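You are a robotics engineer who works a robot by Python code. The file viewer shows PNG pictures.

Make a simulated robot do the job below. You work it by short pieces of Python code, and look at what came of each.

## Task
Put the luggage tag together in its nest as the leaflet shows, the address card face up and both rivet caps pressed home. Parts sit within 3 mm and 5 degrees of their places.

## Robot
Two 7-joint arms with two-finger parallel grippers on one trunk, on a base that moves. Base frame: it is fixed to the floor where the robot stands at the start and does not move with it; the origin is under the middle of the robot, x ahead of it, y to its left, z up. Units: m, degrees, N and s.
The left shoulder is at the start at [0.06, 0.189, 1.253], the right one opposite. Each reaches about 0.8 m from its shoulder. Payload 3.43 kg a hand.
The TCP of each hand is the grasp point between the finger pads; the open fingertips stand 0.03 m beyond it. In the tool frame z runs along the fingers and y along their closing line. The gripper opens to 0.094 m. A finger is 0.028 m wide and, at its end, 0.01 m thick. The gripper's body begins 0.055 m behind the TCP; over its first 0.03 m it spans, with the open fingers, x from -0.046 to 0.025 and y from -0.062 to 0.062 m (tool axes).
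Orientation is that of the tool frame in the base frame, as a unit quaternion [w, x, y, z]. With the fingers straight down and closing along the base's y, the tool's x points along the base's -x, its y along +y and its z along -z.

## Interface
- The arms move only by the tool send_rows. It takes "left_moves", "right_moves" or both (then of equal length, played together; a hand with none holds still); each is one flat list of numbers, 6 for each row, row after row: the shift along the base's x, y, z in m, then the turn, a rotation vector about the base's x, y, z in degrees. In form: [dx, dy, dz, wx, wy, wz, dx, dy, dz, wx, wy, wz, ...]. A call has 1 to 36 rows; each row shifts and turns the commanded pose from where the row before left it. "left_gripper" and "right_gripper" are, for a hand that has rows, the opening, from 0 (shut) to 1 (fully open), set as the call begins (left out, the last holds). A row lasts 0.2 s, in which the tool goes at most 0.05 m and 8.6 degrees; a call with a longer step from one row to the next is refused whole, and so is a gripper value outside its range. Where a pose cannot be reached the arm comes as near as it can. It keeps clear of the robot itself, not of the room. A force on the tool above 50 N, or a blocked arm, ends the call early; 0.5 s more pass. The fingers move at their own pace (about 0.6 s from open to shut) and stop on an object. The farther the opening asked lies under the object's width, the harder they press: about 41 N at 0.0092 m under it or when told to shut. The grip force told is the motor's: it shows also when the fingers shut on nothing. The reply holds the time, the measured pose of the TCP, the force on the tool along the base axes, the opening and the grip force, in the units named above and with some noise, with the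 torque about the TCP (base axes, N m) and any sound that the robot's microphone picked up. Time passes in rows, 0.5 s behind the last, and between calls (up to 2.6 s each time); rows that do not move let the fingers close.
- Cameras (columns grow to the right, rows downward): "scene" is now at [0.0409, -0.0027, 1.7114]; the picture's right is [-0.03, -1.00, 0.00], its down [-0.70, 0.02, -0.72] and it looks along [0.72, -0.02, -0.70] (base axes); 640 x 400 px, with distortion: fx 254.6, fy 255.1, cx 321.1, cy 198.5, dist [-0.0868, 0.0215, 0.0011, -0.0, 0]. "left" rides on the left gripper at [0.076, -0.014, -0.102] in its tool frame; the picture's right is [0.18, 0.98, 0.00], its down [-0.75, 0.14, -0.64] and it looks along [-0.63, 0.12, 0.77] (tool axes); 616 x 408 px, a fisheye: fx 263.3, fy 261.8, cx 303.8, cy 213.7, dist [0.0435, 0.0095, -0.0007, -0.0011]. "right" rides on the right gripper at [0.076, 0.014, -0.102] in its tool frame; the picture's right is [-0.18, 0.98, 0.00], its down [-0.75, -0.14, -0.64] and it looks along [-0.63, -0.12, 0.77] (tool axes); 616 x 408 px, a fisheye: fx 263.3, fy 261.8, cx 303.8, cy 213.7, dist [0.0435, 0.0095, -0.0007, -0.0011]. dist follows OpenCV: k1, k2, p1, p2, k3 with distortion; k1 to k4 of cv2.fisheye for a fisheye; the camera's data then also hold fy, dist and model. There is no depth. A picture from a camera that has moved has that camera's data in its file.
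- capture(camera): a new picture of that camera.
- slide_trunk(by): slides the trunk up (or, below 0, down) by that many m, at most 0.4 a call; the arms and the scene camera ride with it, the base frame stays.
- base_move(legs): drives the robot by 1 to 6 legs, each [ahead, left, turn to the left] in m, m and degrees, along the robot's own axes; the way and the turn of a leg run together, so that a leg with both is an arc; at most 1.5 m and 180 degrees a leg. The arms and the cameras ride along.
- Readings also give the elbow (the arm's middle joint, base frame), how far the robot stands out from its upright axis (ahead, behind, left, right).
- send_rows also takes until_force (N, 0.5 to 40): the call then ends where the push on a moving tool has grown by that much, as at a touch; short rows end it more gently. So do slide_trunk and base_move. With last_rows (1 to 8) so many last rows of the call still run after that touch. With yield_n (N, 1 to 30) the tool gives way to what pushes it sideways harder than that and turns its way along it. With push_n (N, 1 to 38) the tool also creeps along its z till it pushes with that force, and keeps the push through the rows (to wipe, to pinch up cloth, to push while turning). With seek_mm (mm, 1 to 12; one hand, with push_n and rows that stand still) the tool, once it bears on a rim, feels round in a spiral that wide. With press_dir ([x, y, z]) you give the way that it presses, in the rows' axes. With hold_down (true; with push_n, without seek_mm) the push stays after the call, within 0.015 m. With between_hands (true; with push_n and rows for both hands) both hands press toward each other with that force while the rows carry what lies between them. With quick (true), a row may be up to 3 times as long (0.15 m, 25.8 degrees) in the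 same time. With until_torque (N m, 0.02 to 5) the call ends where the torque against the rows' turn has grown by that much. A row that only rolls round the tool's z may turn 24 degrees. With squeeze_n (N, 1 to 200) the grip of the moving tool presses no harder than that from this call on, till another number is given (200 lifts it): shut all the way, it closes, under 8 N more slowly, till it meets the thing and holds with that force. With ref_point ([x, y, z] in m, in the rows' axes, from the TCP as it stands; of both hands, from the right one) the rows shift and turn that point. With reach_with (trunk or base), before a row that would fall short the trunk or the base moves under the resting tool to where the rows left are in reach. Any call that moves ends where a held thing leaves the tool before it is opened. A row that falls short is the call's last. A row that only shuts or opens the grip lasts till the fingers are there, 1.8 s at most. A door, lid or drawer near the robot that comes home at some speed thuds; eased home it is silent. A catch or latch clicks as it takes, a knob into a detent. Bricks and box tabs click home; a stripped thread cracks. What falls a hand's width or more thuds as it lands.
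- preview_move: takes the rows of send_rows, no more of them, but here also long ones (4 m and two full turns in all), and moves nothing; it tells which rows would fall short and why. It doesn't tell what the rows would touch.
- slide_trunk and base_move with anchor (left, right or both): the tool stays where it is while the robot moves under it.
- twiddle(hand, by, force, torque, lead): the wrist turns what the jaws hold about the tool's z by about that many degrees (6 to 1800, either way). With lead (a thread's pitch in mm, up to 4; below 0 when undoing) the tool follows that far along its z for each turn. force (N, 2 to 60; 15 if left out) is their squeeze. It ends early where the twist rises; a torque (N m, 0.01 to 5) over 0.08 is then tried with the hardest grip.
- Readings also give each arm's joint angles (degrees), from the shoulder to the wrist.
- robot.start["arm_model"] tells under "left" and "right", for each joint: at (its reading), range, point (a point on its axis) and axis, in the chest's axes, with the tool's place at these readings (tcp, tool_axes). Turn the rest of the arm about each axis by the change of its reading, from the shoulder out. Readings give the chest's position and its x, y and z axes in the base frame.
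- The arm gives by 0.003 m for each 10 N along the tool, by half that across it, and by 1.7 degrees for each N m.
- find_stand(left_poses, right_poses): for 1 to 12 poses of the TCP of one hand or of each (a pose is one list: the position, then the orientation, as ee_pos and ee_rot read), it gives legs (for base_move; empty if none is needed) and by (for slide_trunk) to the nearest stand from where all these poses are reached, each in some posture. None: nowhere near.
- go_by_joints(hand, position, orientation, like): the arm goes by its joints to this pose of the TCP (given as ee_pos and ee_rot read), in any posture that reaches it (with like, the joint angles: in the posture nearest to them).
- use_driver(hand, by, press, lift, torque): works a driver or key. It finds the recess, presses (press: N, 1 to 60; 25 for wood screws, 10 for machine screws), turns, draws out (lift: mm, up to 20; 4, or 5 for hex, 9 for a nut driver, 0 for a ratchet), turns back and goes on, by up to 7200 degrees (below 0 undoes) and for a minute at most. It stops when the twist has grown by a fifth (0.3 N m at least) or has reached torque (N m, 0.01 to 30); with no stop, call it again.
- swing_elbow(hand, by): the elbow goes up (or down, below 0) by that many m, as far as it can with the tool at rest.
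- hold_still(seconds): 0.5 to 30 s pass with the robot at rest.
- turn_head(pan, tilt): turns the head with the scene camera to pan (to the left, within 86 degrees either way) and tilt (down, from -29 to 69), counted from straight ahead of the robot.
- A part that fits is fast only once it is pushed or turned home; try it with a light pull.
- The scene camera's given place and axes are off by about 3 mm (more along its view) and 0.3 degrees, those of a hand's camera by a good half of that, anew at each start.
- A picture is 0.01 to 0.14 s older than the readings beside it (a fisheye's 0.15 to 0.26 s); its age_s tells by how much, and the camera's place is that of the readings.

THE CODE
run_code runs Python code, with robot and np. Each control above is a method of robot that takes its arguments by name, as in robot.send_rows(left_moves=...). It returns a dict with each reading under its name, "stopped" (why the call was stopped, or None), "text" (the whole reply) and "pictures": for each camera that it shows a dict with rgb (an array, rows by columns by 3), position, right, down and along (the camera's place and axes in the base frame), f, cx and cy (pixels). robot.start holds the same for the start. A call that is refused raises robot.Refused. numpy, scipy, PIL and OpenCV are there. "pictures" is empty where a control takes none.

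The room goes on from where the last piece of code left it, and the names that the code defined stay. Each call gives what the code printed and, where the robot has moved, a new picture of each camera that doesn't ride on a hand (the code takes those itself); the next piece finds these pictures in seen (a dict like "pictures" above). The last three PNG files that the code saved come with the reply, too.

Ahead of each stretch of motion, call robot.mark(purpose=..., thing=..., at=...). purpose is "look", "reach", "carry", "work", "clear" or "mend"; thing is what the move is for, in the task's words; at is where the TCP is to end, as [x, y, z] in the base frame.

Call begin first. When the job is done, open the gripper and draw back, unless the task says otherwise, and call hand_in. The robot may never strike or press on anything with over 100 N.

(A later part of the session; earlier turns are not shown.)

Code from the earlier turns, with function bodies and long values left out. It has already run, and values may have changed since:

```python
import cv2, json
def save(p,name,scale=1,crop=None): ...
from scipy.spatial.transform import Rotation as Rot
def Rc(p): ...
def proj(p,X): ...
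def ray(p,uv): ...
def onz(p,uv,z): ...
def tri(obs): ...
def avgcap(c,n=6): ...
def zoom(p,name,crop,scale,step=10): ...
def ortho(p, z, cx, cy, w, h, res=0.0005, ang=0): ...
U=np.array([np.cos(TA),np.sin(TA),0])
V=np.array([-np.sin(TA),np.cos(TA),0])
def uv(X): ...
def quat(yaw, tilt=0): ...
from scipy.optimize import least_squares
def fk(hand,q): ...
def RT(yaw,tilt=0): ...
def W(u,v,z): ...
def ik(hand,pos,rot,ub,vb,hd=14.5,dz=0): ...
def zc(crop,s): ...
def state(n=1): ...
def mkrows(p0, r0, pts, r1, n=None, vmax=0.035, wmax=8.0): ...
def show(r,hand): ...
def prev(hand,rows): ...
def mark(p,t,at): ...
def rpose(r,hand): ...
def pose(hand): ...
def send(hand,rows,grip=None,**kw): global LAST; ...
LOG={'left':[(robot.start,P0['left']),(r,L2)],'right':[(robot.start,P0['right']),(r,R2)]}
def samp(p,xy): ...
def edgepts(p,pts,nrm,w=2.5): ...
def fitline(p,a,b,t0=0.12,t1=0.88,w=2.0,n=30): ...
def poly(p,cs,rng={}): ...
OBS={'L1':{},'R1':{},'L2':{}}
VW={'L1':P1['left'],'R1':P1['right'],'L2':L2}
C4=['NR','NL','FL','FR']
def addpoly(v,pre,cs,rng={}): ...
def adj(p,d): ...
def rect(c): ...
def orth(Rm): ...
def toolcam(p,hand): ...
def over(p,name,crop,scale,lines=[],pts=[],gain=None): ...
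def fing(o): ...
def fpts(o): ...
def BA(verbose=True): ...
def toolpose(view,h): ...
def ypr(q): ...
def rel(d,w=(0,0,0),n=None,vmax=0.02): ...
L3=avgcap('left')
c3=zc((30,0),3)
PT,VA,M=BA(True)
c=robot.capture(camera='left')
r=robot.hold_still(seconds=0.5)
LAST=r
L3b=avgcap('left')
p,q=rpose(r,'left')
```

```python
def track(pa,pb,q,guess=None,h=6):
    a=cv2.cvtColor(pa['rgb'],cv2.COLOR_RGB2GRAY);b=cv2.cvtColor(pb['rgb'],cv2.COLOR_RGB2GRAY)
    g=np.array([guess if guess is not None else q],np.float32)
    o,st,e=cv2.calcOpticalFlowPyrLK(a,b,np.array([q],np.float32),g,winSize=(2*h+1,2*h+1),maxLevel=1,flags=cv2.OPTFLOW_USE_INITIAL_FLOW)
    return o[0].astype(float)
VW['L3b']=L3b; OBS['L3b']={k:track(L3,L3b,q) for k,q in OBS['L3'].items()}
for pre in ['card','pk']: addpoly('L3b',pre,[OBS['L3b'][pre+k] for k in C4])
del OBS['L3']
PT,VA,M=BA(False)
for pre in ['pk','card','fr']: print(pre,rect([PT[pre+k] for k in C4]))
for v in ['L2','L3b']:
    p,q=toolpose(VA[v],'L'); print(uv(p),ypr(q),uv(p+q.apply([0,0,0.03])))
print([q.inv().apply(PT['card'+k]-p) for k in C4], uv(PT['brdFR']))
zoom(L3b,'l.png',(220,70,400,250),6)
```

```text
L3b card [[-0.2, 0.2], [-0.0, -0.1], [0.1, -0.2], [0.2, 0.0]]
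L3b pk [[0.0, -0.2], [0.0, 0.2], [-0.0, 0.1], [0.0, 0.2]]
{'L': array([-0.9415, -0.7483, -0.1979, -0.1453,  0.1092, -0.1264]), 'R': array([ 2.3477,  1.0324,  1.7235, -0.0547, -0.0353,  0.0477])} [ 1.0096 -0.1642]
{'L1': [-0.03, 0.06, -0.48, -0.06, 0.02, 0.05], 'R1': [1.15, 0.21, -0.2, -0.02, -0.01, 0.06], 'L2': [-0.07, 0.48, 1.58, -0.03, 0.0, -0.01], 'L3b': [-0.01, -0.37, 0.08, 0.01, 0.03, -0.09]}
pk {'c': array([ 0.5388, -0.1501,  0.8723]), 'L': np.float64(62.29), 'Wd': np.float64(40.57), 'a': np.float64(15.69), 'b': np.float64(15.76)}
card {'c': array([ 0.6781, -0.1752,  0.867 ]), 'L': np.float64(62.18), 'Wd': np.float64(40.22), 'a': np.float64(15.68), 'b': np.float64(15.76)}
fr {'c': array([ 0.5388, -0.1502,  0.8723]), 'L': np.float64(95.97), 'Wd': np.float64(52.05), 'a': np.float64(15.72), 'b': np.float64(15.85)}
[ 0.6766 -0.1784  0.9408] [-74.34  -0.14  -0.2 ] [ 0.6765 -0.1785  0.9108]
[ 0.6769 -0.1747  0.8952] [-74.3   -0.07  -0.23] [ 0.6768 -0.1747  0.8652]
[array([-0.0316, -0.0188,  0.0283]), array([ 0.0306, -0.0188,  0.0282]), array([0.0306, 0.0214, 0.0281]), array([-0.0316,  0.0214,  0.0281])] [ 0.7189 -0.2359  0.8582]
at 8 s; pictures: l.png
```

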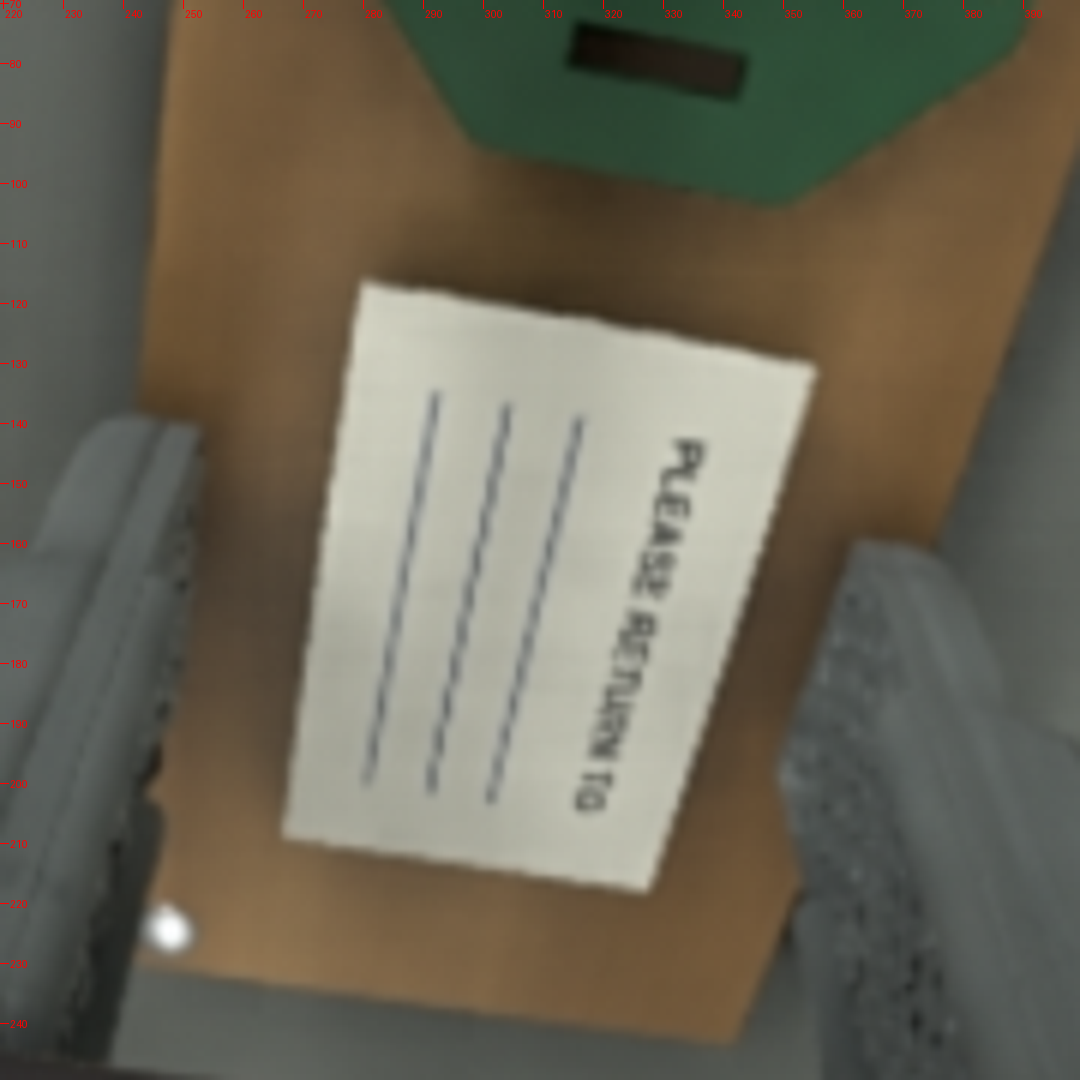

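```python
Z=lambda n:np.zeros((n,6))
r=send('left',rel((0.0012,-0.0004,-0.0017),n=1))
r=send('left',Z(6),grip=0.0,squeeze_n=6)
L4=avgcap('left'); zoom(L4,'l.png',(220,70,400,250),6)
```

```text
left t 8.6 uvz [ 0.6779 -0.1741  0.893 ] ypr [-74.47  -0.14  -0.18] F [0.4, -0.5, -0.1] T [0.0, 0.0, 0.02] open 0.06 grip 0.0 stopped None
    left joints allow a turn about the tool's z of: [110.0, -230.0]
left t 11.4 uvz [ 0.6778 -0.1741  0.8934] ypr [-74.47  -0.23  -0.11] F [0.6, 0.3, 0.2] T [-0.02, -0.01, -0.01] open 0.0396 grip 5.9 stopped None
    left joints allow a turn about the tool's z of: [110.0, -230.0]
at 11 s; pictures: scene, l.png
```

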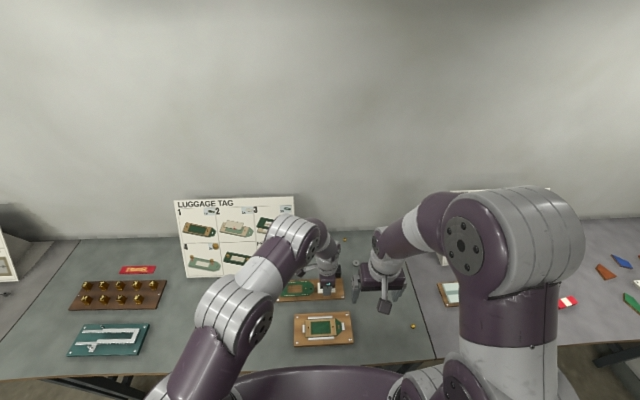

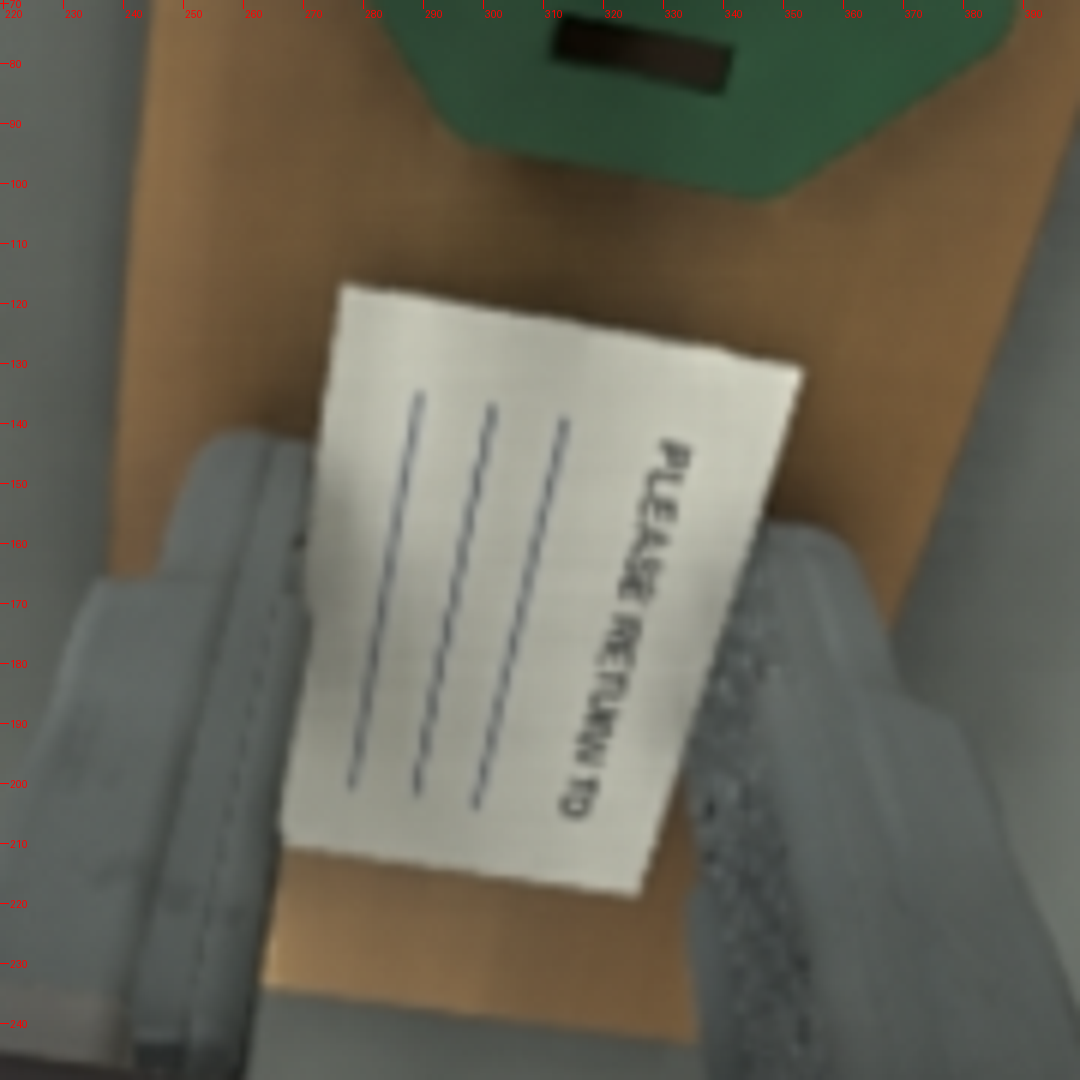

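```python
c6=zc((220,70),6)
cardpx=poly(L4,[c6(277,845),c6(342,282),c6(805,369),c6(638,899)],{0:(0.58,0.95),3:(0.1,0.8)}); print(np.array(cardpx))
def send2(rl,rr_,gl=None,gr=None,**kw):
    global LAST
    n=max(len(rl),len(rr_)); pad=lambda x:[float(v) for v in np.vstack([x,Z(n-len(x))]).ravel()]
    a=dict(left_moves=pad(rl),right_moves=pad(rr_))
    if gl is not None: a['left_gripper']=min(1,gl/0.094)
    if gr is not None: a['right_gripper']=min(1,gr/0.094)
    r=robot.send_rows(**a,**kw); LAST=r; show(r,'left'); show(r,'right'); return r
O=np.zeros(3); I=Rot.identity()
rl=mkrows(O,I,[W(0,0,0.055),W(-0.1393,0.0251,0.065),W(-0.1393,0.0251,0.017)],None,n=11)
p,q=pose('right'); RR=RT(15.7)
rr_=mkrows(p,q,[W(0.533,-0.45,1.09),W(0.533,-0.453,0.945)],RR,n=10)
print(robot.preview_move(left_moves=[float(x) for x in rl.ravel()],right_moves=[float(x) for x in np.vstack([rr_,Z(1)]).ravel()])['text'])
mark('carry','address card',W(0.5388,-0.150,0.9025))
r=send2(np.vstack([rl,Z(2)]),rr_,gr=0.034)
L5=avgcap('left'); zoom(L5,'l.png',(200,40,420,260),5)
R5=avgcap('right'); save(R5,'r.png',2); save(L5,'l2.png',2)
```

```text
[[265.2319 210.1385]
 [276.2955 116.8478]
 [353.7372 130.9278]
 [325.451  218.8229]]
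every row is in reach
left t 14.7 uvz [ 0.5391 -0.1476  0.9104] ypr [-74.47  -0.14  -0.18] F [0.1, -0.6, 0.1] T [-0.04, -0.01, 0.0] open 0.0396 grip 6.6 stopped None
    left joints allow a turn about the tool's z of: [120.0, -280.0]
    right joints allow a turn about the tool's z of: [360.0, -300.0]
right t 14.7 uvz [ 0.5312 -0.4531  0.9449] ypr [15.4   0.13 -0.1 ] F [1.1, -0.8, 0.2] T [0.0, -0.02, -0.02] open 0.0338 grip 0.0 stopped None
    left joints allow a turn about the tool's z of: [120.0, -280.0]
    right joints allow a turn about the tool's z of: [360.0, -300.0]
at 15 s; pictures: scene, l.png, r.png, l2.png
```

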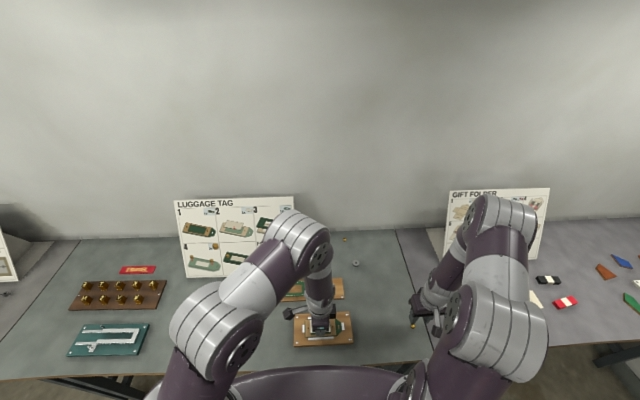

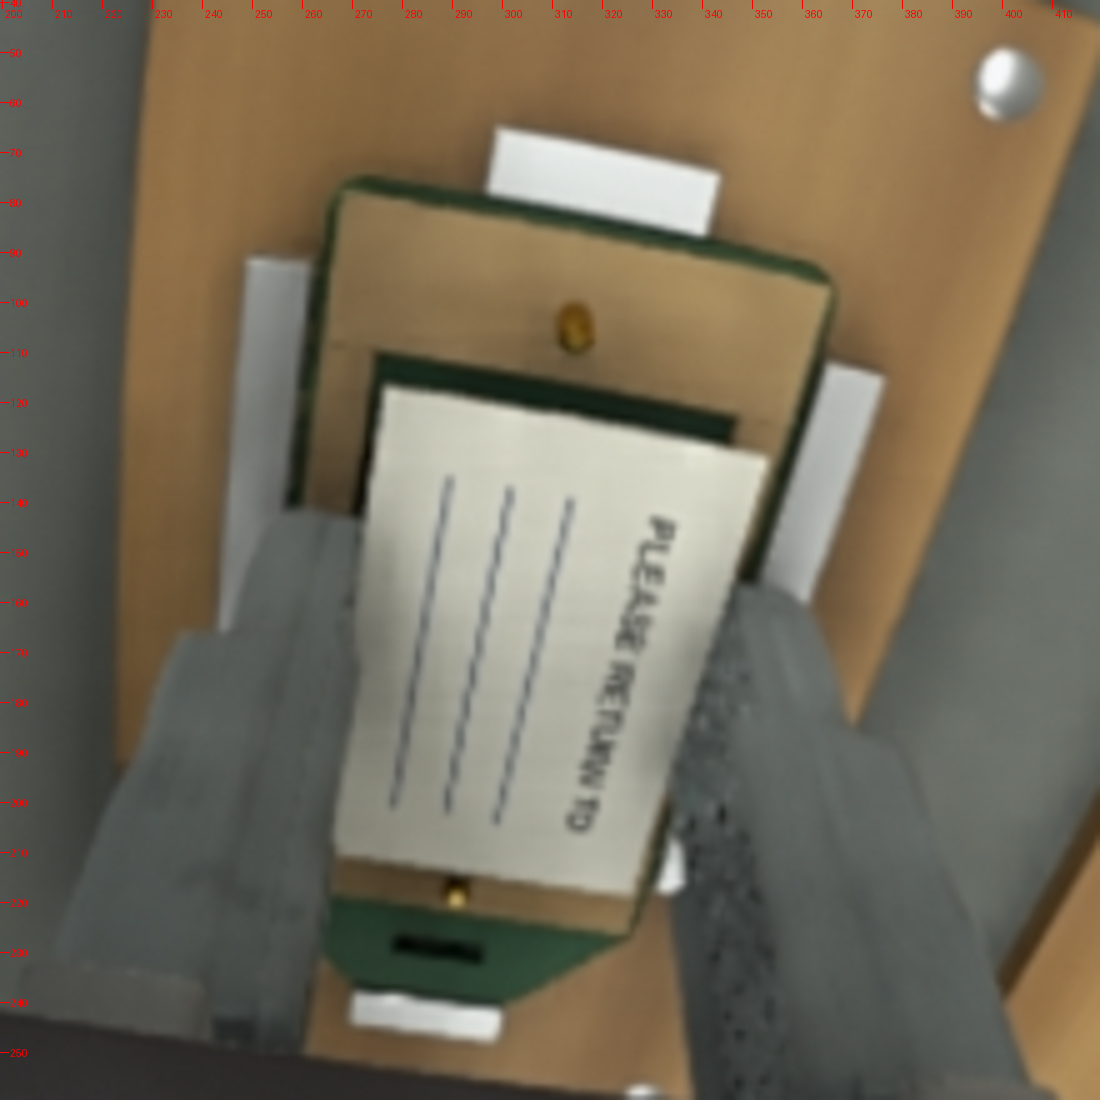

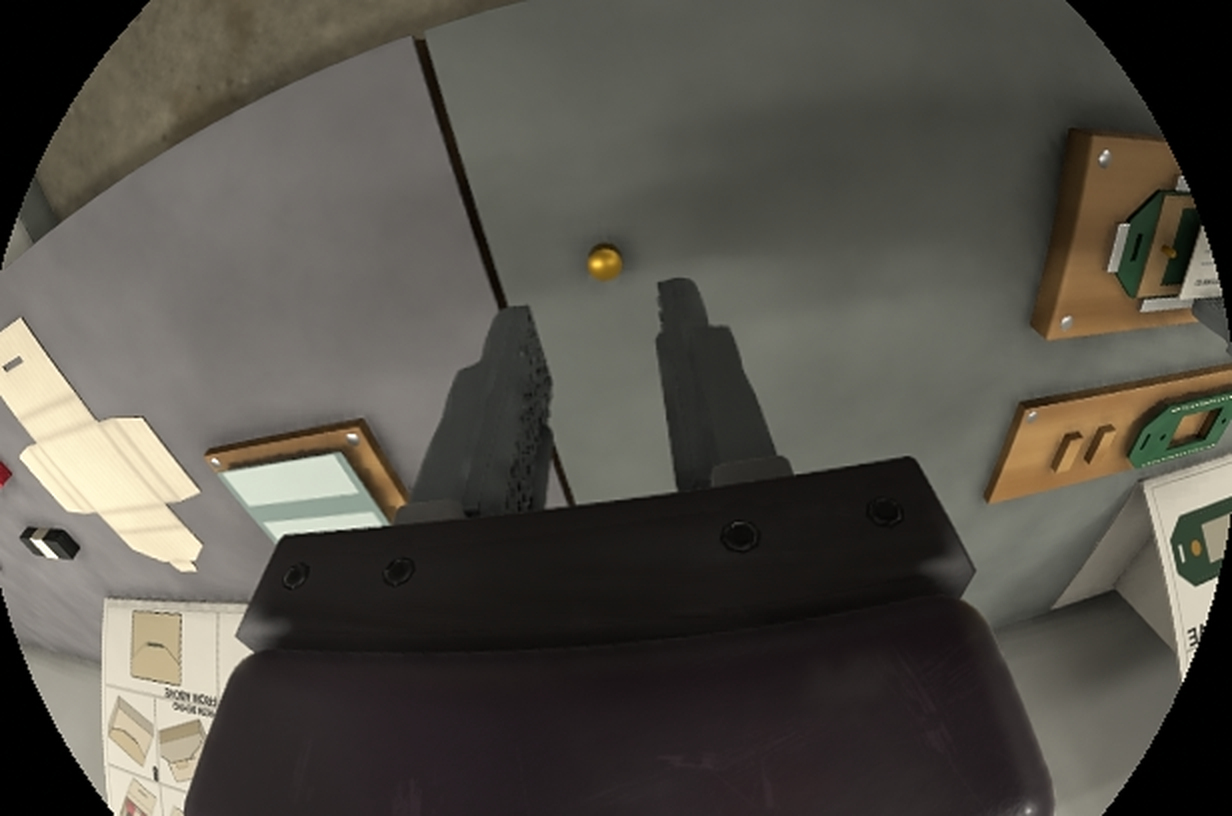

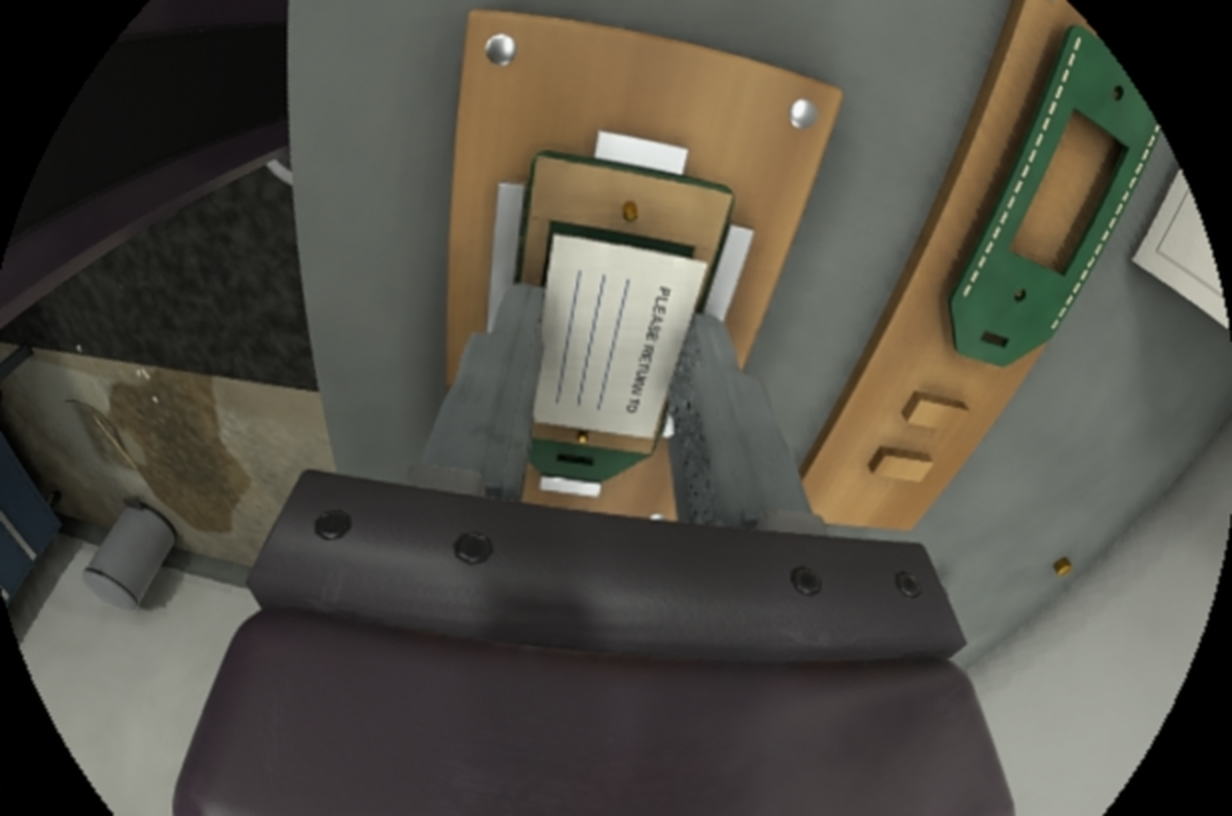

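```python
c5=zc((200,40),5); h2=zc((0,0),2)
VW['L5']=L5; OBS['L5']={}
addpoly('L5','fr',[c5(322,896),c5(342,189),c5(833,286),c5(626,935)],{0:(0.62,0.95),2:(0.05,0.4),3:(0.05,0.9)})
def inter(p,l1,l2,near):
    v=np.cross(l1,l2); v*=np.sign(v@ray(p,near)); return proj(p,p['position']+v)[0]
e1=fitline(L5,c5(374,352),c5(739,418)); e2=fitline(L5,c5(374,352),c5(352,510),0.1,0.6,w=1.0); e3=fitline(L5,c5(739,418),c5(732,445),0.25,0.7,w=1.0)
OBS['L5'].update({'pkNL':inter(L5,e1,e2,c5(374,352)),'pkFL':c5(739,418),'scrFL':c5(1009,85),'scrNL':h2(501,49),'nestFL':h2(843,92),'holeR':h2(1020,294.5),'holeL':h2(1118.5,93),'capF':h2(1063,566.5)})
VW['R5']=R5; OBS['R5']={'scrNR':h2(1104.5,158),'scrFR':h2(1066.5,323),'capN':h2(604.5,262.5),'bscrR':h2(1032,414.5)}
OBS['R1']['capN']=(189,112.3)
PT,VA,M=BA(True)
for pre in ['pk','card','fr']: print(pre,rect([PT[pre+k] for k in C4]))
def fitrect(view,px,Lm,Wm,c0,lev=0.3):
    loc=np.array([[-Wm/2,-Lm/2,0],[-Wm/2,Lm/2,0],[Wm/2,Lm/2,0],[Wm/2,-Lm/2,0]])
    g=lambda x:Rot.from_euler('ZYX',x[3:],degrees=True).apply(loc)+c0+x[:3]/1000
    s=least_squares(lambda x:np.r_[((proj(view,g(x))-np.array(px))/0.15).ravel(),x[4:]/lev],[0,0,0,15.7,0,0]); print(np.round(s.fun,1),s.x[3:]); return g(s.x)
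cpx=poly(L5,cardpx,{0:(0.58,0.95),3:(0.1,0.8)}); print(np.array(cpx)-np.array(cardpx))
rc=rect([PT['card'+k] for k in C4])
cc=fitrect(VA['L5'],cpx,rc['L']/1000,rc['Wd']/1000,W(0.539,-0.15,0.884)); print('held',rect(cc))
p,q=toolpose(VA['L5'],'L'); print(uv(p),ypr(q),uv(p+q.apply([0,0,0.03])),q.inv().apply(cc.mean(0)-p))
zf=PT['pkNR'][2]
over(VA['L5'],'l.png',(240,60,390,250),6,[[PT['pk'+k] for k in C4+['NR']]],[[c[0],c[1],zf] for c in cc]+[PT['postL'],PT['postR']])
```

```text
L5 fr [[-3.3, -1.1], [-1.4, 0.6], [0.9, 0.4], [-5.9, -0.7]]
{'L': array([-0.7985, -0.8859,  0.142 , -0.1757,  0.0536, -0.1007]), 'R': array([ 2.426 ,  1.0153,  2.0998, -0.0469, -0.084 ,  0.1458])} [ 0.9044 -0.202 ]
{'L1': [0.44, -0.07, -1.1, -0.02, 0.04, 0.09], 'R1': [0.8, -0.21, -1.16, 0.03, 0.02, 0.02], 'L2': [-0.49, 0.21, 1.39, -0.0, -0.03, 0.0], 'L3b': [-0.42, -0.7, -0.01, 0.04, -0.02, -0.08], 'L5': [0.67, 0.48, 0.57, -0.11, 0.06, -0.02], 'R5': [0.09, 2.14, 1.27, -0.06, -0.06, 0.15]}
brdFL [0.7135 0.0021 0.8577] [[-0.1, 0.2], [0.0, -0.2]]
brdFR [ 0.7184 -0.236   0.8576] [[-0.0, 0.1], [-0.1, -0.1], [-0.3, -0.2], [0.3, 0.1]]
bscrL [ 0.6408 -0.0064  0.8579] [[0.1, -0.1], [-0.2, 0.1]]
bscrR [ 0.6455 -0.2306  0.8579] [[0.2, 0.3], [-0.1, 0.1], [-0.2, -0.1], [-0.1, 0.0], [-0.1, 0.3]]
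capF [ 0.8967 -0.2622  0.8555] [[0.2, 0.7], [-0.0, -0.1], [-0.3, 0.0], [0.1, 0.1]]
capN [ 0.5347 -0.4538  0.8524] [[-0.0, 0.2], [0.0, -0.1]]
cardFL [ 0.6971 -0.1437  0.8664] [[-0.1, -0.0], [0.0, -0.1], [-0.0, 0.0]]
cardFR [ 0.6983 -0.2059  0.8664] [[0.0, -0.1], [-0.3, -0.0], [0.0, -0.1], [0.0, 0.0]]
cardNL [ 0.6568 -0.1445  0.8664] [[-0.0, 0.1], [0.0, 0.1], [-0.0, -0.1]]
cardNR [ 0.658  -0.2068  0.8663] [[0.0, -0.1], [0.1, 0.6], [-0.0, 0.2], [-0.0, -0.1]]
covNL [ 0.6469 -0.0144  0.8667] [[-0.1, 0.2], [0.0, -0.2]]
frFL [ 0.5635 -0.1013  0.8717] [[-0.4, 0.2], [0.2, 0.3], [0.0, -0.1], [0.2, -0.1], [-0.8, 0.0]]
frFR [ 0.5647 -0.1974  0.8716] [[0.3, -0.1], [0.0, -0.5], [-0.5, -0.3], [0.0, 0.2], [5.1, 0.8]]
frNL [ 0.5105 -0.1024  0.8716] [[-0.2, -0.0], [0.3, -0.3], [-0.6, 0.1], [0.4, 0.0]]
frNR [ 0.5136 -0.1986  0.8717] [[0.1, 0.6], [-0.2, 0.7], [0.4, 0.0], [-0.2, 0.2], [-7.0, -0.7]]
holeL [ 0.6738 -0.0246  0.869 ] [[0.1, 0.1], [0.6, 0.0], [-0.2, 0.1]]
holeR [ 0.6759 -0.1013  0.8681] [[0.4, 0.1], [-0.2, 0.1], [0.1, -0.0], [0.0, 0.1]]
nestFL [ 0.5852 -0.0654  0.8661] [[-0.1, -0.2], [-0.2, 0.1], [0.1, -0.1]]
nestFR [ 0.5887 -0.2478  0.8661] [[0.3, -0.1], [0.1, -0.1], [0.0, 0.2]]
pkFL [ 0.5578 -0.1183  0.8717] [[0.0, -0.0], [-0.1, 0.1], [-0.0, 0.1], [-0.1, 0.0], [0.1, -0.2]]
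pkFR [ 0.559  -0.1807  0.8717] [[0.0, 0.0], [0.1, -0.1], [0.0, 0.0], [0.0, 0.0]]
pkNL [ 0.5172 -0.1191  0.8717] [[-0.0, -0.1], [-0.1, -0.0], [0.1, -0.1], [0.0, -0.1], [-0.0, 0.2]]
pkNR [ 0.5184 -0.1815  0.8717] [[-0.1, -0.0], [0.1, -0.1], [0.1, -0.0], [0.0, -0.0]]
postL [ 0.5378 -0.1112  0.8784] [[0.2, 0.2], [-0.2, -0.0], [-0.1, -0.2], [0.0, 0.2]]
postR [ 0.5391 -0.1883  0.8779] [[0.6, -0.1], [0.2, -0.0], [-0.2, 0.2], [0.2, 0.1]]
scrFL [ 0.5763 -0.0749  0.8668] [[-0.1, 0.3], [0.1, 0.4], [-0.2, -0.0]]
scrFR [ 0.5794 -0.2387  0.8668] [[0.2, 0.3], [0.1, 0.1], [-0.0, 0.0], [-0.0, 0.3], [0.1, -0.3]]
scrNL [ 0.4971 -0.0764  0.8668] [[0.1, -0.3], [-0.1, 0.4], [-0.0, -0.0]]
scrNR [ 0.4998 -0.2403  0.8668] [[-0.0, -0.5], [-0.2, -0.2], [0.1, -0.1], [0.0, -0.1], [-0.1, 0.4]]
pk {'c': array([ 0.5381, -0.1499,  0.8717]), 'L': np.float64(62.42), 'Wd': np.float64(40.66), 'a': np.float64(15.61), 'b': np.float64(15.63)}
card {'c': array([ 0.6776, -0.1752,  0.8664]), 'L': np.float64(62.28), 'Wd': np.float64(40.28), 'a': np.float64(15.59), 'b': np.float64(15.69)}
fr {'c': array([ 0.5381, -0.1499,  0.8717]), 'L': np.float64(96.19), 'Wd': np.float64(52.1), 'a': np.float64(15.78), 'b': np.float64(15.8)}
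[[ 0.5574  0.1203]
 [-0.2771 -0.4358]
 [ 0.0745 -0.053 ]
 [-0.1619 -0.0088]]
[-7.7 -2.   2.7  2.9 -2.  -0.9  6.9 -0.2 -1.2 -0.2] [16.0394 -0.3587 -0.0593]
held {'c': array([ 0.5402, -0.1497,  0.8826]), 'L': np.float64(62.28), 'Wd': np.float64(40.28), 'a': np.float64(16.04), 'b': np.float64(16.04)}
[ 0.5402 -0.1489  0.91  ] [-74.32  -0.3   -0.06] [ 0.5402 -0.149   0.88  ] [-0.0007 -0.      0.0274]
at 15 s; pictures: l.png
```

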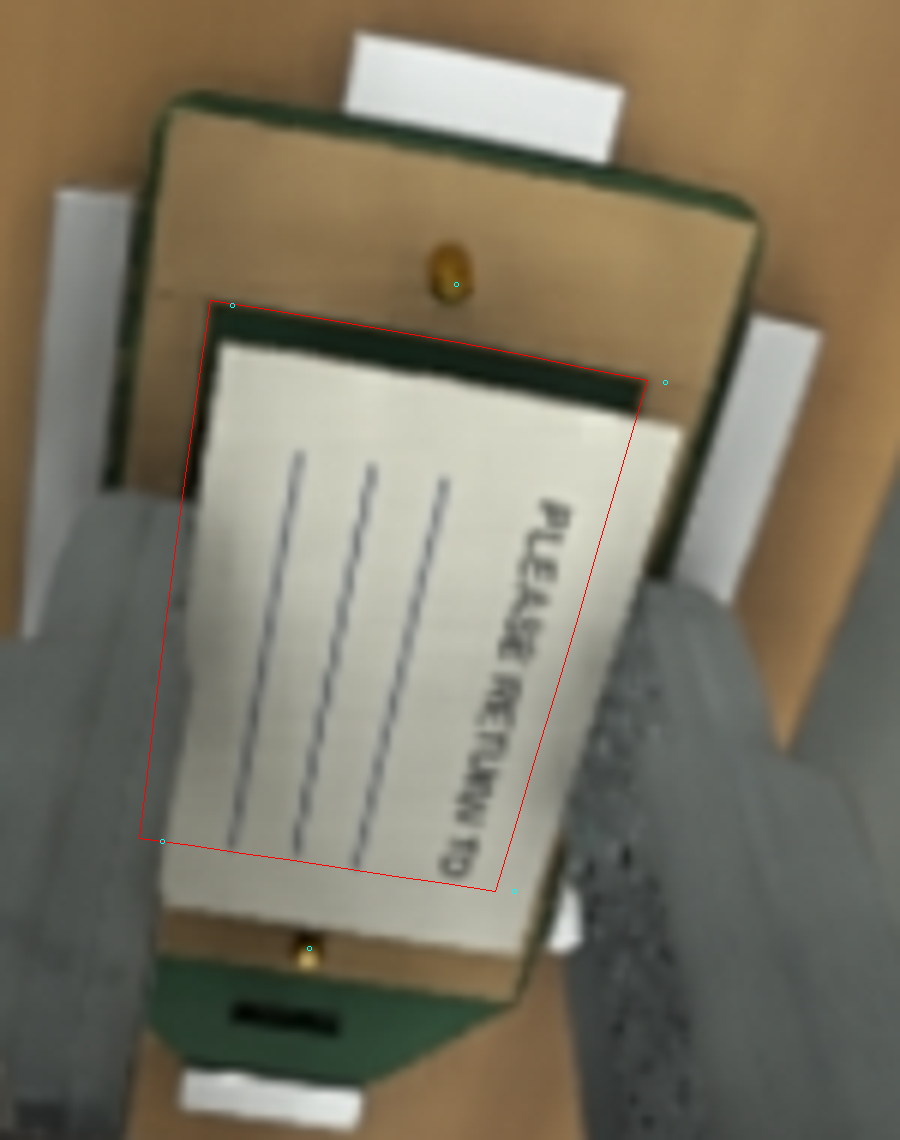

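```python
OBS['L5'].pop('frNR'); OBS['L5'].update({'frFR':c5(626,935),'frNL':c5(342,189),'frFL':c5(833,286)})
PT,VA,M=BA(False)
for pre in ['pk','card','fr']: print(pre,rect([PT[pre+k] for k in C4]))
def Tm(x): # x: u,v,z in mm, yaw,pitch,roll
    return lambda P_: Rot.from_euler('ZYX',x[3:6],degrees=True).apply(np.array(P_,float)/1000)+W(*(np.array(x[:3])/1000))
def getedges(view,T,segs,w):
    E=[]
    for A,B in segs:
        A=np.array(A,float);B=np.array(B,float); n=max(4,int(np.linalg.norm(np.diff(proj(view,T([A,B])),axis=0))/1.5))
        pts=proj(view,T(np.linspace(A,B,n))); d=np.gradient(pts,axis=0); d/=np.linalg.norm(d,axis=1)[:,None]
        e,g=edgepts(view,pts,np.stack([-d[:,1],d[:,0]],1),w); E.append(np.array([ray(view,q) for q in e]))
    return E
def eres(view,T,segs,E):
    out=[]
    for (A,B),e in zip(segs,E):
        a,b=T([A,B])-view['position']; n=np.cross(a,b); n/=np.linalg.norm(n); out.append(e@n*263)
    return out
def fitobj(view,x0,segs,ws=(2.0,1.2),lev=0.15,pts=[],quiet=False,lev0=(0,0)):
    x=np.array(x0,float)
    for w in ws:
        E=getedges(view,Tm(x),segs,w)
        def f(x):
            r_=[np.concatenate(eres(view,Tm(x),segs,E))/0.3,(x[4:6]-np.array(lev0))/lev]
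            for X,q in pts: r_.append((proj(view,Tm(x)([X]))[0]-q)/0.15)
            return np.concatenate(r_)
        x=least_squares(f,x,loss='soft_l1').x
    if not quiet: print('fit',np.round(x,2),[(round(float(np.median(e)),2),round(float(e.std()),2)) for e in eres(view,Tm(x),segs,E)])
    return x
cw,cl=20.12,31.12
cardseg=[((-cw,cl-2,0),(-cw,17,0)),((-cw+2,cl,0),(cw-2,cl,0)),((cw,cl-2,0),(cw,-cl+2,0)),((cw-2,-cl,0),(-cw+4,-cl,0))]
xc=fitobj(VA['L5'],[540.2,-149.7,882.6,15.7,0,0],cardseg,lev=0.5)
fw,fl,pw,pl=26.05,48.05,20.33,31.2
nestseg=[((-fw+2,fl,0),(fw-2,fl,0)),((-fw,fl-2,0),(-fw,14,0)),((fw,fl-2,0),(fw,14,0)),((-pw+2,pl,0),(pw-2,pl,0)),((-pw,pl-1,0),(-pw,20,0)),((-15,-fl,0),(fw-2,-fl,0)),((fw,-fl+1,0),(fw,-38,0))]
rc=rect([PT['pk'+k] for k in C4])
xn=fitobj(VA['L5'],list(rc['c']*1000)+[rc['a'],0,0],nestseg,ws=(1.2,1.0))
print('delta',np.round(xn-xc,2))
over(VA['L5'],'l.png',(240,60,390,250),6,[Tm(xn)(s_) for s_ in nestseg]+[Tm(xc)(s_) for s_ in cardseg],Tm(xn)([[0,39,0],[0,39,7.5],[0,-39,7.5]]))
```

```text
{'L': array([-0.7713, -0.7932,  0.1757, -0.1397,  0.0455, -0.1077]), 'R': array([ 2.4327,  1.0194,  2.1206, -0.0439, -0.0863,  0.1449])} [ 0.8991 -0.2068]
{'L1': [0.45, -0.05, -1.04, -0.03, 0.04, 0.1], 'R1': [0.81, -0.23, -1.17, 0.03, 0.02, 0.02], 'L2': [-0.48, 0.18, 1.42, -0.0, -0.03, 0.0], 'L3b': [-0.42, -0.74, 0.01, 0.04, -0.02, -0.08], 'L5': [0.64, 0.58, 0.53, -0.09, 0.05, -0.04], 'R5': [0.09, 2.09, 1.27, -0.06, -0.06, 0.15]}
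pk {'c': array([ 0.5381, -0.1499,  0.8716]), 'L': np.float64(62.42), 'Wd': np.float64(40.67), 'a': np.float64(15.63), 'b': np.float64(15.64)}
card {'c': array([ 0.6776, -0.1752,  0.8663]), 'L': np.float64(62.28), 'Wd': np.float64(40.29), 'a': np.float64(15.58), 'b': np.float64(15.69)}
fr {'c': array([ 0.5381, -0.1499,  0.8716]), 'L': np.float64(96.27), 'Wd': np.float64(52.24), 'a': np.float64(15.67), 'b': np.float64(15.74)}
fit [ 539.87 -149.4   883.3    15.59    0.06    0.13] [(-0.0, 0.12), (-0.01, 0.14), (0.0, 0.26), (0.01, 0.18)]
fit [ 537.95 -149.74  871.93   15.55    0.15    0.21] [(0.09, 0.23), (0.01, 0.1), (-0.1, 0.67), (-0.01, 0.08), (-0.19, 0.1), (0.01, 0.25), (-0.01, 0.38)]
delta [ -1.92  -0.34 -11.37  -0.05   0.09   0.08]
at 15 s; pictures: l.png
```

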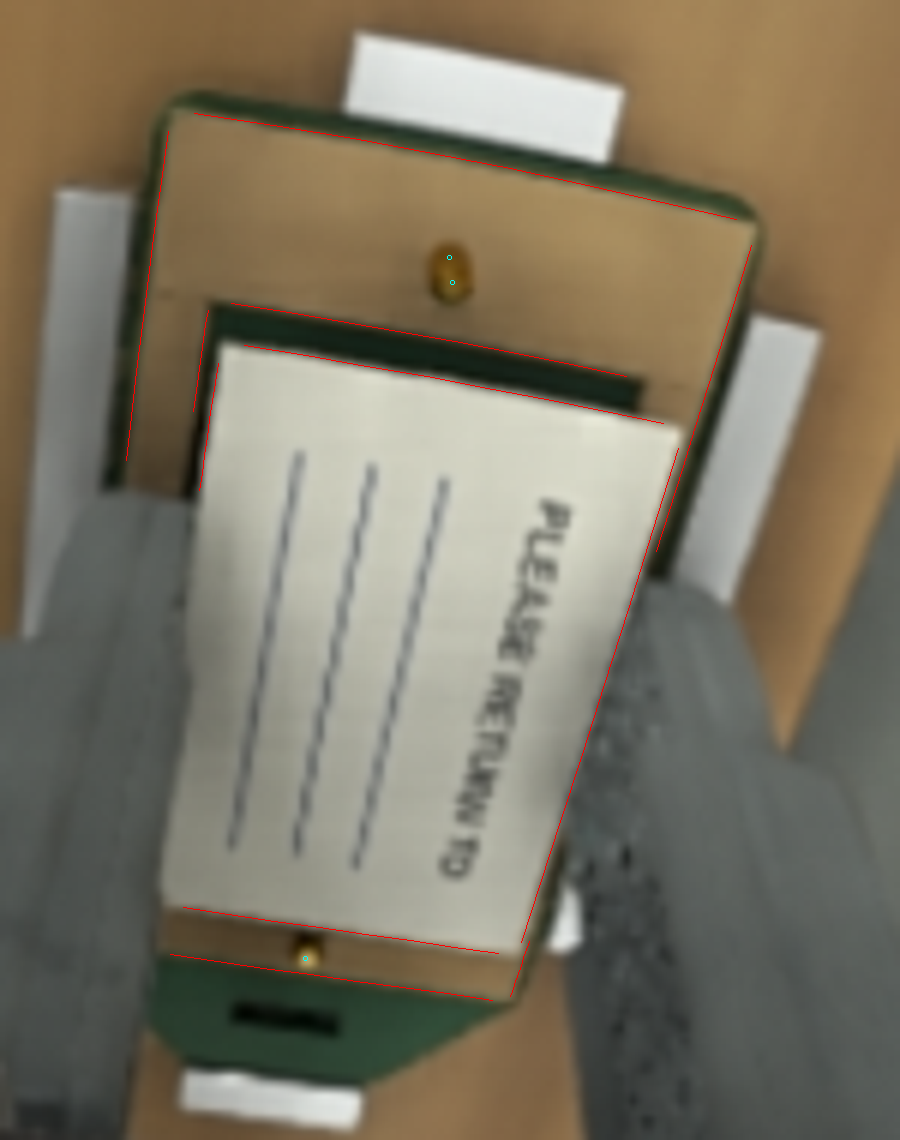

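```python
rows=np.vstack([rel((-0.00195,-0.0003,-0.005),n=2),np.tile([0,0,-0.0007,0,0,0],(7,1))])
r=send('left',rows,until_force=2.0)
r=robot.hold_still(seconds=0.5); LAST=r; show(r,'left')
L6=avgcap('left'); g=adj(L6,M['L'])
def held(view_old,x_old,view_new):
    T=Tm(x_old); Rr=Rc(view_new)@Rc(view_old).T
    c=view_new['position']+Rr@(T([[0,0,0]])[0]-view_old['position'])
    e=(Rot.from_matrix(Rr)*Rot.from_euler('ZYX',x_old[3:],degrees=True)).as_euler('ZYX',degrees=True)
    return np.r_[c@U*1000,c@V*1000,c[2]*1000,e]
xc2=fitobj(g,held(VA['L5'],xc,g),cardseg,lev=0.5)
ns=[nestseg[i] for i in (0,1,2,5)]
xn2=fitobj(g,xn+[-0.8,0.5,0.5,0,0,0],ns,ws=(1.5,1.0)); print('delta',np.round(xn2-xc2,2))
over(g,'l.png',(240,60,390,250),6,[Tm(xn2)(s_) for s_ in nestseg],Tm(xn2)([[0,39,0],[0,39,7.5],[0,-39,7.5]]))
```

```text
left t 17.3 uvz [ 0.5365 -0.1504  0.901 ] ypr [-74.47  -0.14  -0.18] F [0.4, -0.7, 0.8] T [-0.01, -0.01, 0.02] open 0.0396 grip 6.9 stopped stopped in row 9 (left hand): the force on the tool changed by as much as was asked; the commanded pose now lies on the row's line, as far along as the tool got
    left joints allow a turn about the tool's z of: [120.0, -360.0]
    stopped in row 9 (left hand): the force on the tool changed by as much as was asked; the commanded pose now lies on the row's line, as far along as the tool got
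left t 17.8 uvz [ 0.5366 -0.1505  0.901 ] ypr [-74.47  -0.14  -0.18] F [0.6, 0.0, -0.3] T [0.04, 0.04, 0.0] open 0.0396 grip 6.9 stopped None
fit [ 536.53 -150.79  873.11   15.47    0.52   -0.03] [(-0.0, 0.13), (-0.0, 0.12), (-0.0, 0.13), (-0.01, 0.16)]
fit [ 537.15 -148.98  874.58   15.7    -0.06    2.49] [(-0.02, 0.19), (0.01, 0.23), (-0.1, 0.59), (-0.01, 0.19)]
delta [ 0.63  1.81  1.47  0.23 -0.58  2.51]
at 18 s; pictures: scene, l.png
```

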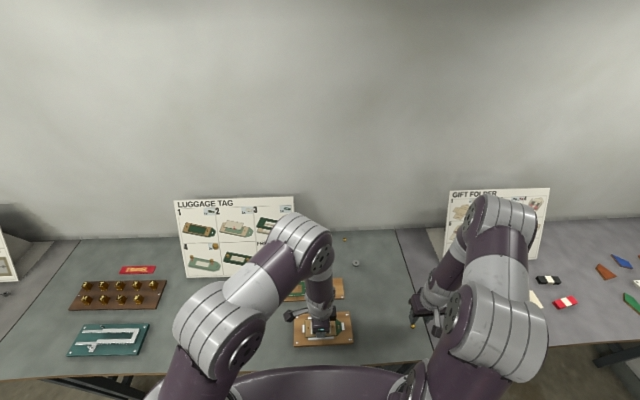

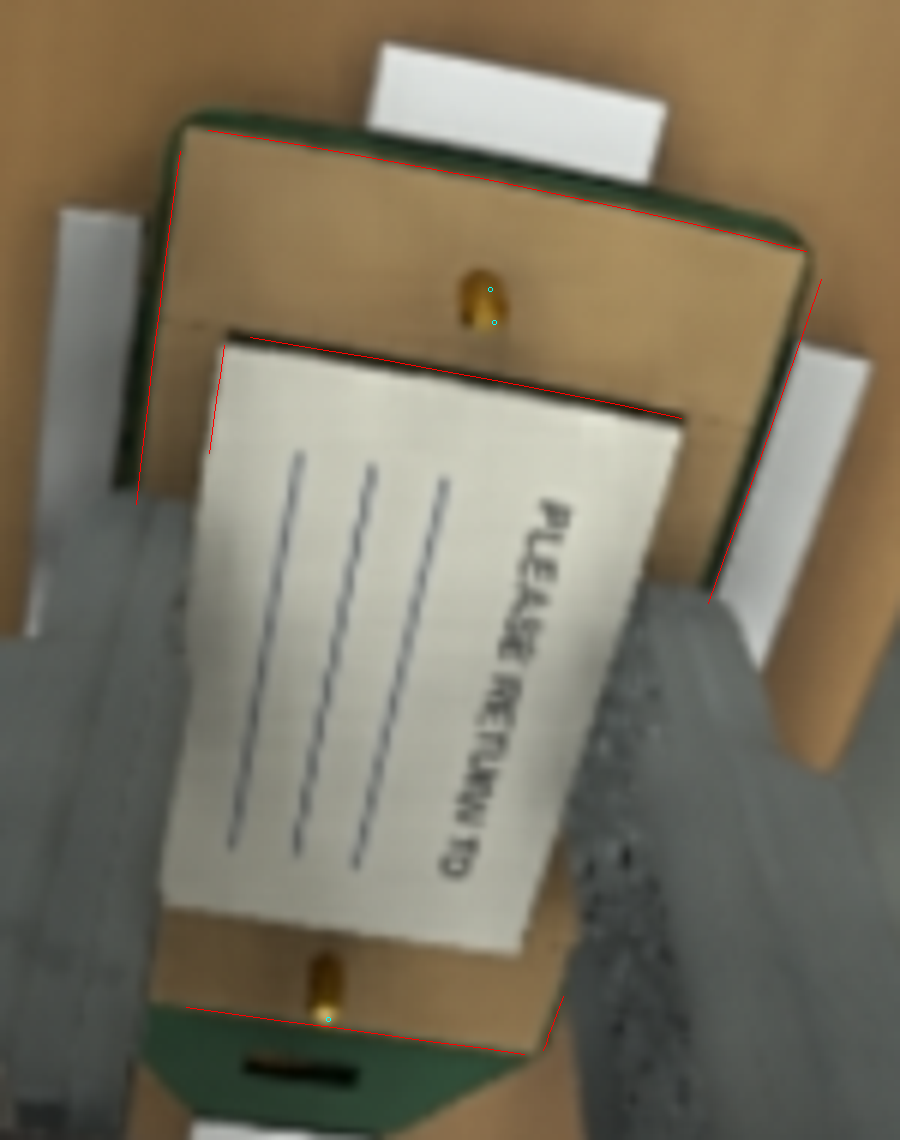

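```python
def fitobj(view,x0,segs,ws=(1.5,1.0),lev=0.15,pts=[],quiet=False,lev0=(0,0)):
    x=np.array(x0,float); rob=lambda e:np.sign(e)*np.sqrt(2*(np.sqrt(1+e*e)-1)+1e-18)
    for w in ws:
        E=getedges(view,Tm(x),segs,w)
        def f(x):
            r_=[rob(np.concatenate(eres(view,Tm(x),segs,E))/0.25)*0.4,(x[4:6]-np.array(lev0))/lev]
            for X,q in pts: r_.append((proj(view,Tm(x)([X]))[0]-q)/0.25)
            return np.concatenate(r_)
        x=least_squares(f,x).x
    if not quiet: print('fit',np.round(x,2),[(round(float(np.median(e)),2),round(float(e.std()),2)) for e in eres(view,Tm(x),segs,E)])
    return x
def initobj(view,x0,pts):
    return least_squares(lambda x:np.r_[np.concatenate([(proj(view,Tm(x)([X]))[0]-q)/0.3 for X,q in pts]),x[4:6]/0.15],x0).x
c7=zc((240,60),6)
xi=initobj(g,xn,[((-fw,fl,0),c7(183,126)),((fw,fl,0),c7(805,251)),((fw,-fl,0),c7(537,1054)),((-pw,pl,0),c7(228,331)),((pw,pl,0),c7(686,415))]); print(xi)
xn2=fitobj(g,xi,ns,ws=(0.8,0.7)); print('delta',np.round(xn2-xc2,2))
p,q=toolpose(g,'L'); print(uv(p),ypr(q),uv(p+q.apply([0,0,0.03])))
print(r['chest position'])
over(g,'l.png',(240,60,390,250),6,[Tm(xn2)(s_) for s_ in ns]+[Tm(xn2)([(-pw,pl,0),(pw,pl,0),(pw,-pl,0),(-pw,-pl,0),(-pw,pl,0)])],Tm(xn2)([[0,39,0],[0,39,7.5],[0,-39,7.5]]))
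R6=avgcap('right'); zoom(R6,'r.png',(540,70,616,180),10)
```

```text
[ 536.9236 -150.2877  871.0043   15.8631   -0.0042    0.0258]
fit [ 536.84 -150.05  871.69   15.66   -0.02    0.28] [(0.02, 0.18), (0.18, 0.17), (-0.19, 0.22), (-0.11, 0.18)]
delta [ 0.32  0.73 -1.42  0.2  -0.55  0.31]
[ 0.5368 -0.1501  0.9003] [-74.33  -0.22  -0.23] [ 0.5367 -0.1502  0.8703]
[0.2451, -0.0759, 1.2519]
at 18 s; pictures: l.png, r.png
```

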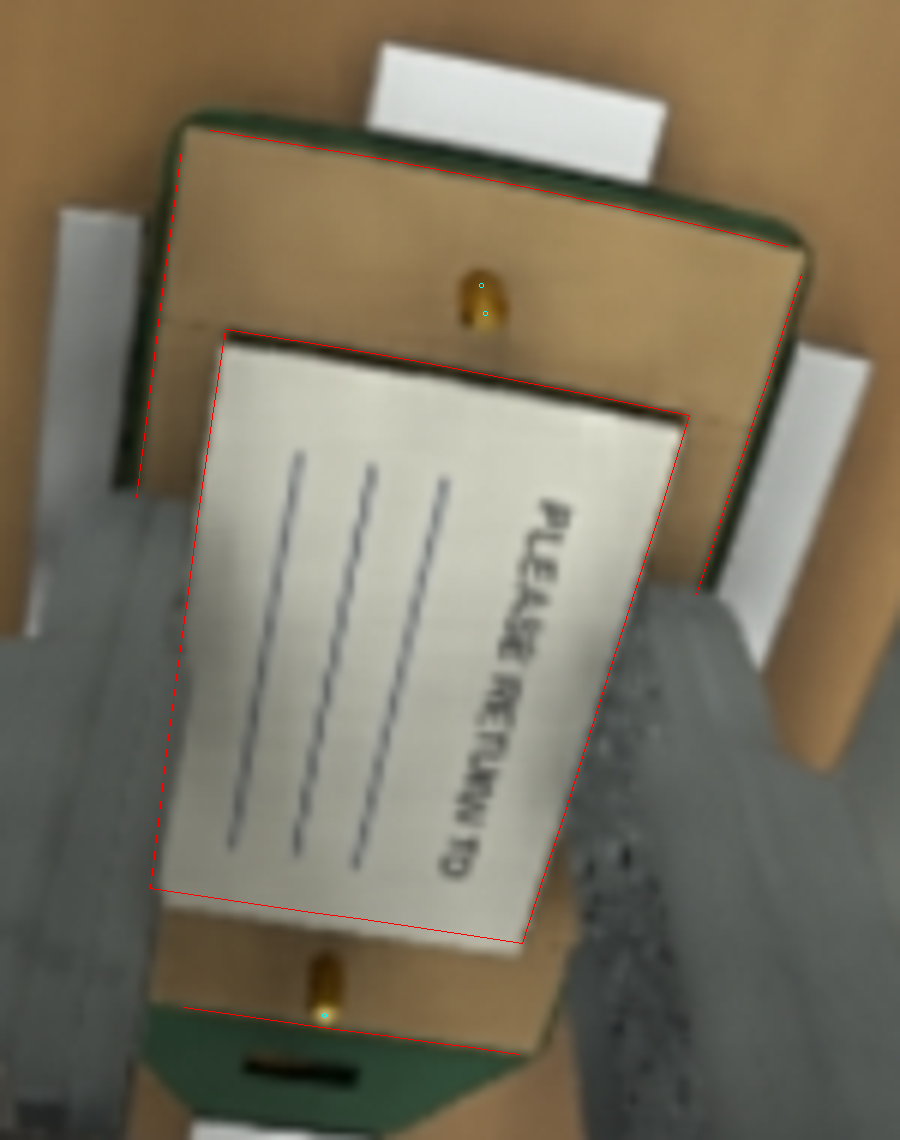

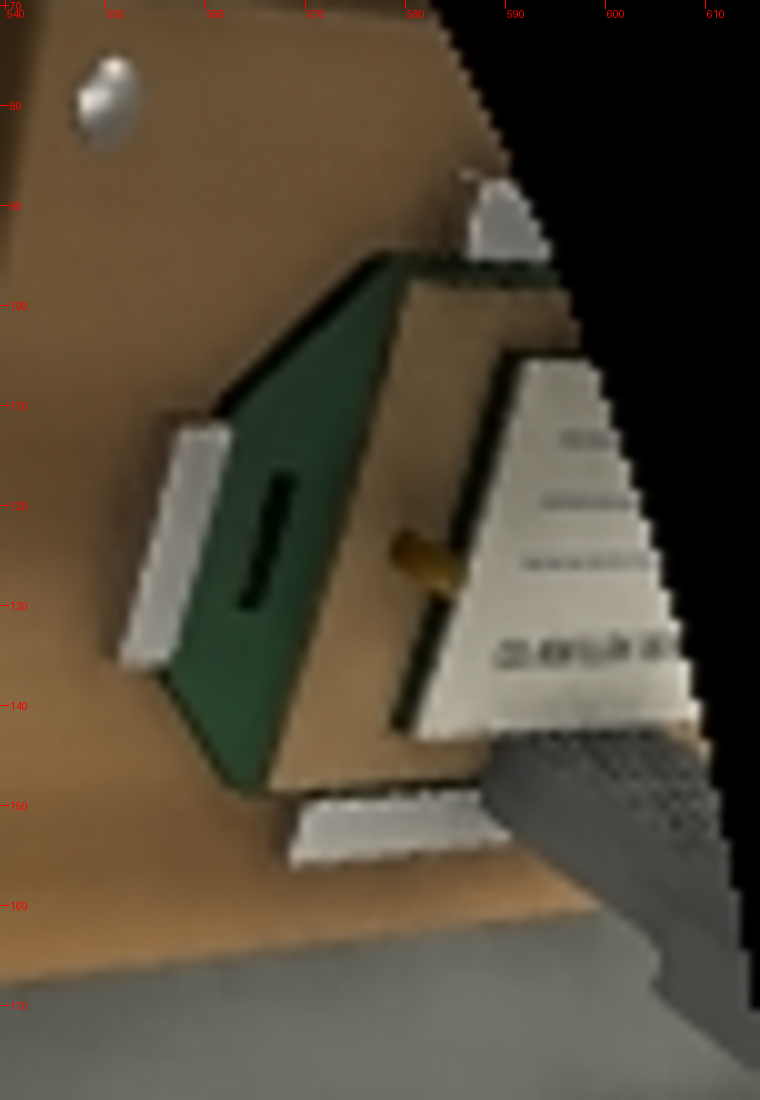

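```python
r=send('left',rel((0.0002,0.0003,0.0001),n=1))
mark('clear','address card',W(0.538,-0.150,0.93))
r=send('left',Z(2),grip=0.048)
L7=avgcap('left'); g=adj(L7,M['L'])
over(g,'l.png',(240,60,390,250),6)
R7=avgcap('right'); zoom(R7,'r.png',(540,70,616,180),10)
```

```text
left t 18.1 uvz [ 0.5365 -0.1504  0.901 ] ypr [-74.47  -0.14  -0.18] F [0.0, 0.0, 0.0] T [0.0, -0.03, 0.0] open 0.0396 grip 6.2 stopped None
    left joints allow a turn about the tool's z of: [120.0, -360.0]
left t 18.9 uvz [ 0.5362 -0.1504  0.9008] ypr [-74.47  -0.14  -0.18] F [-1.0, -1.4, 1.6] T [0.02, 0.04, -0.02] open 0.0474 grip 0.1 stopped None
    left joints allow a turn about the tool's z of: [120.0, -360.0]
at 19 s; pictures: scene, l.png, r.png
```

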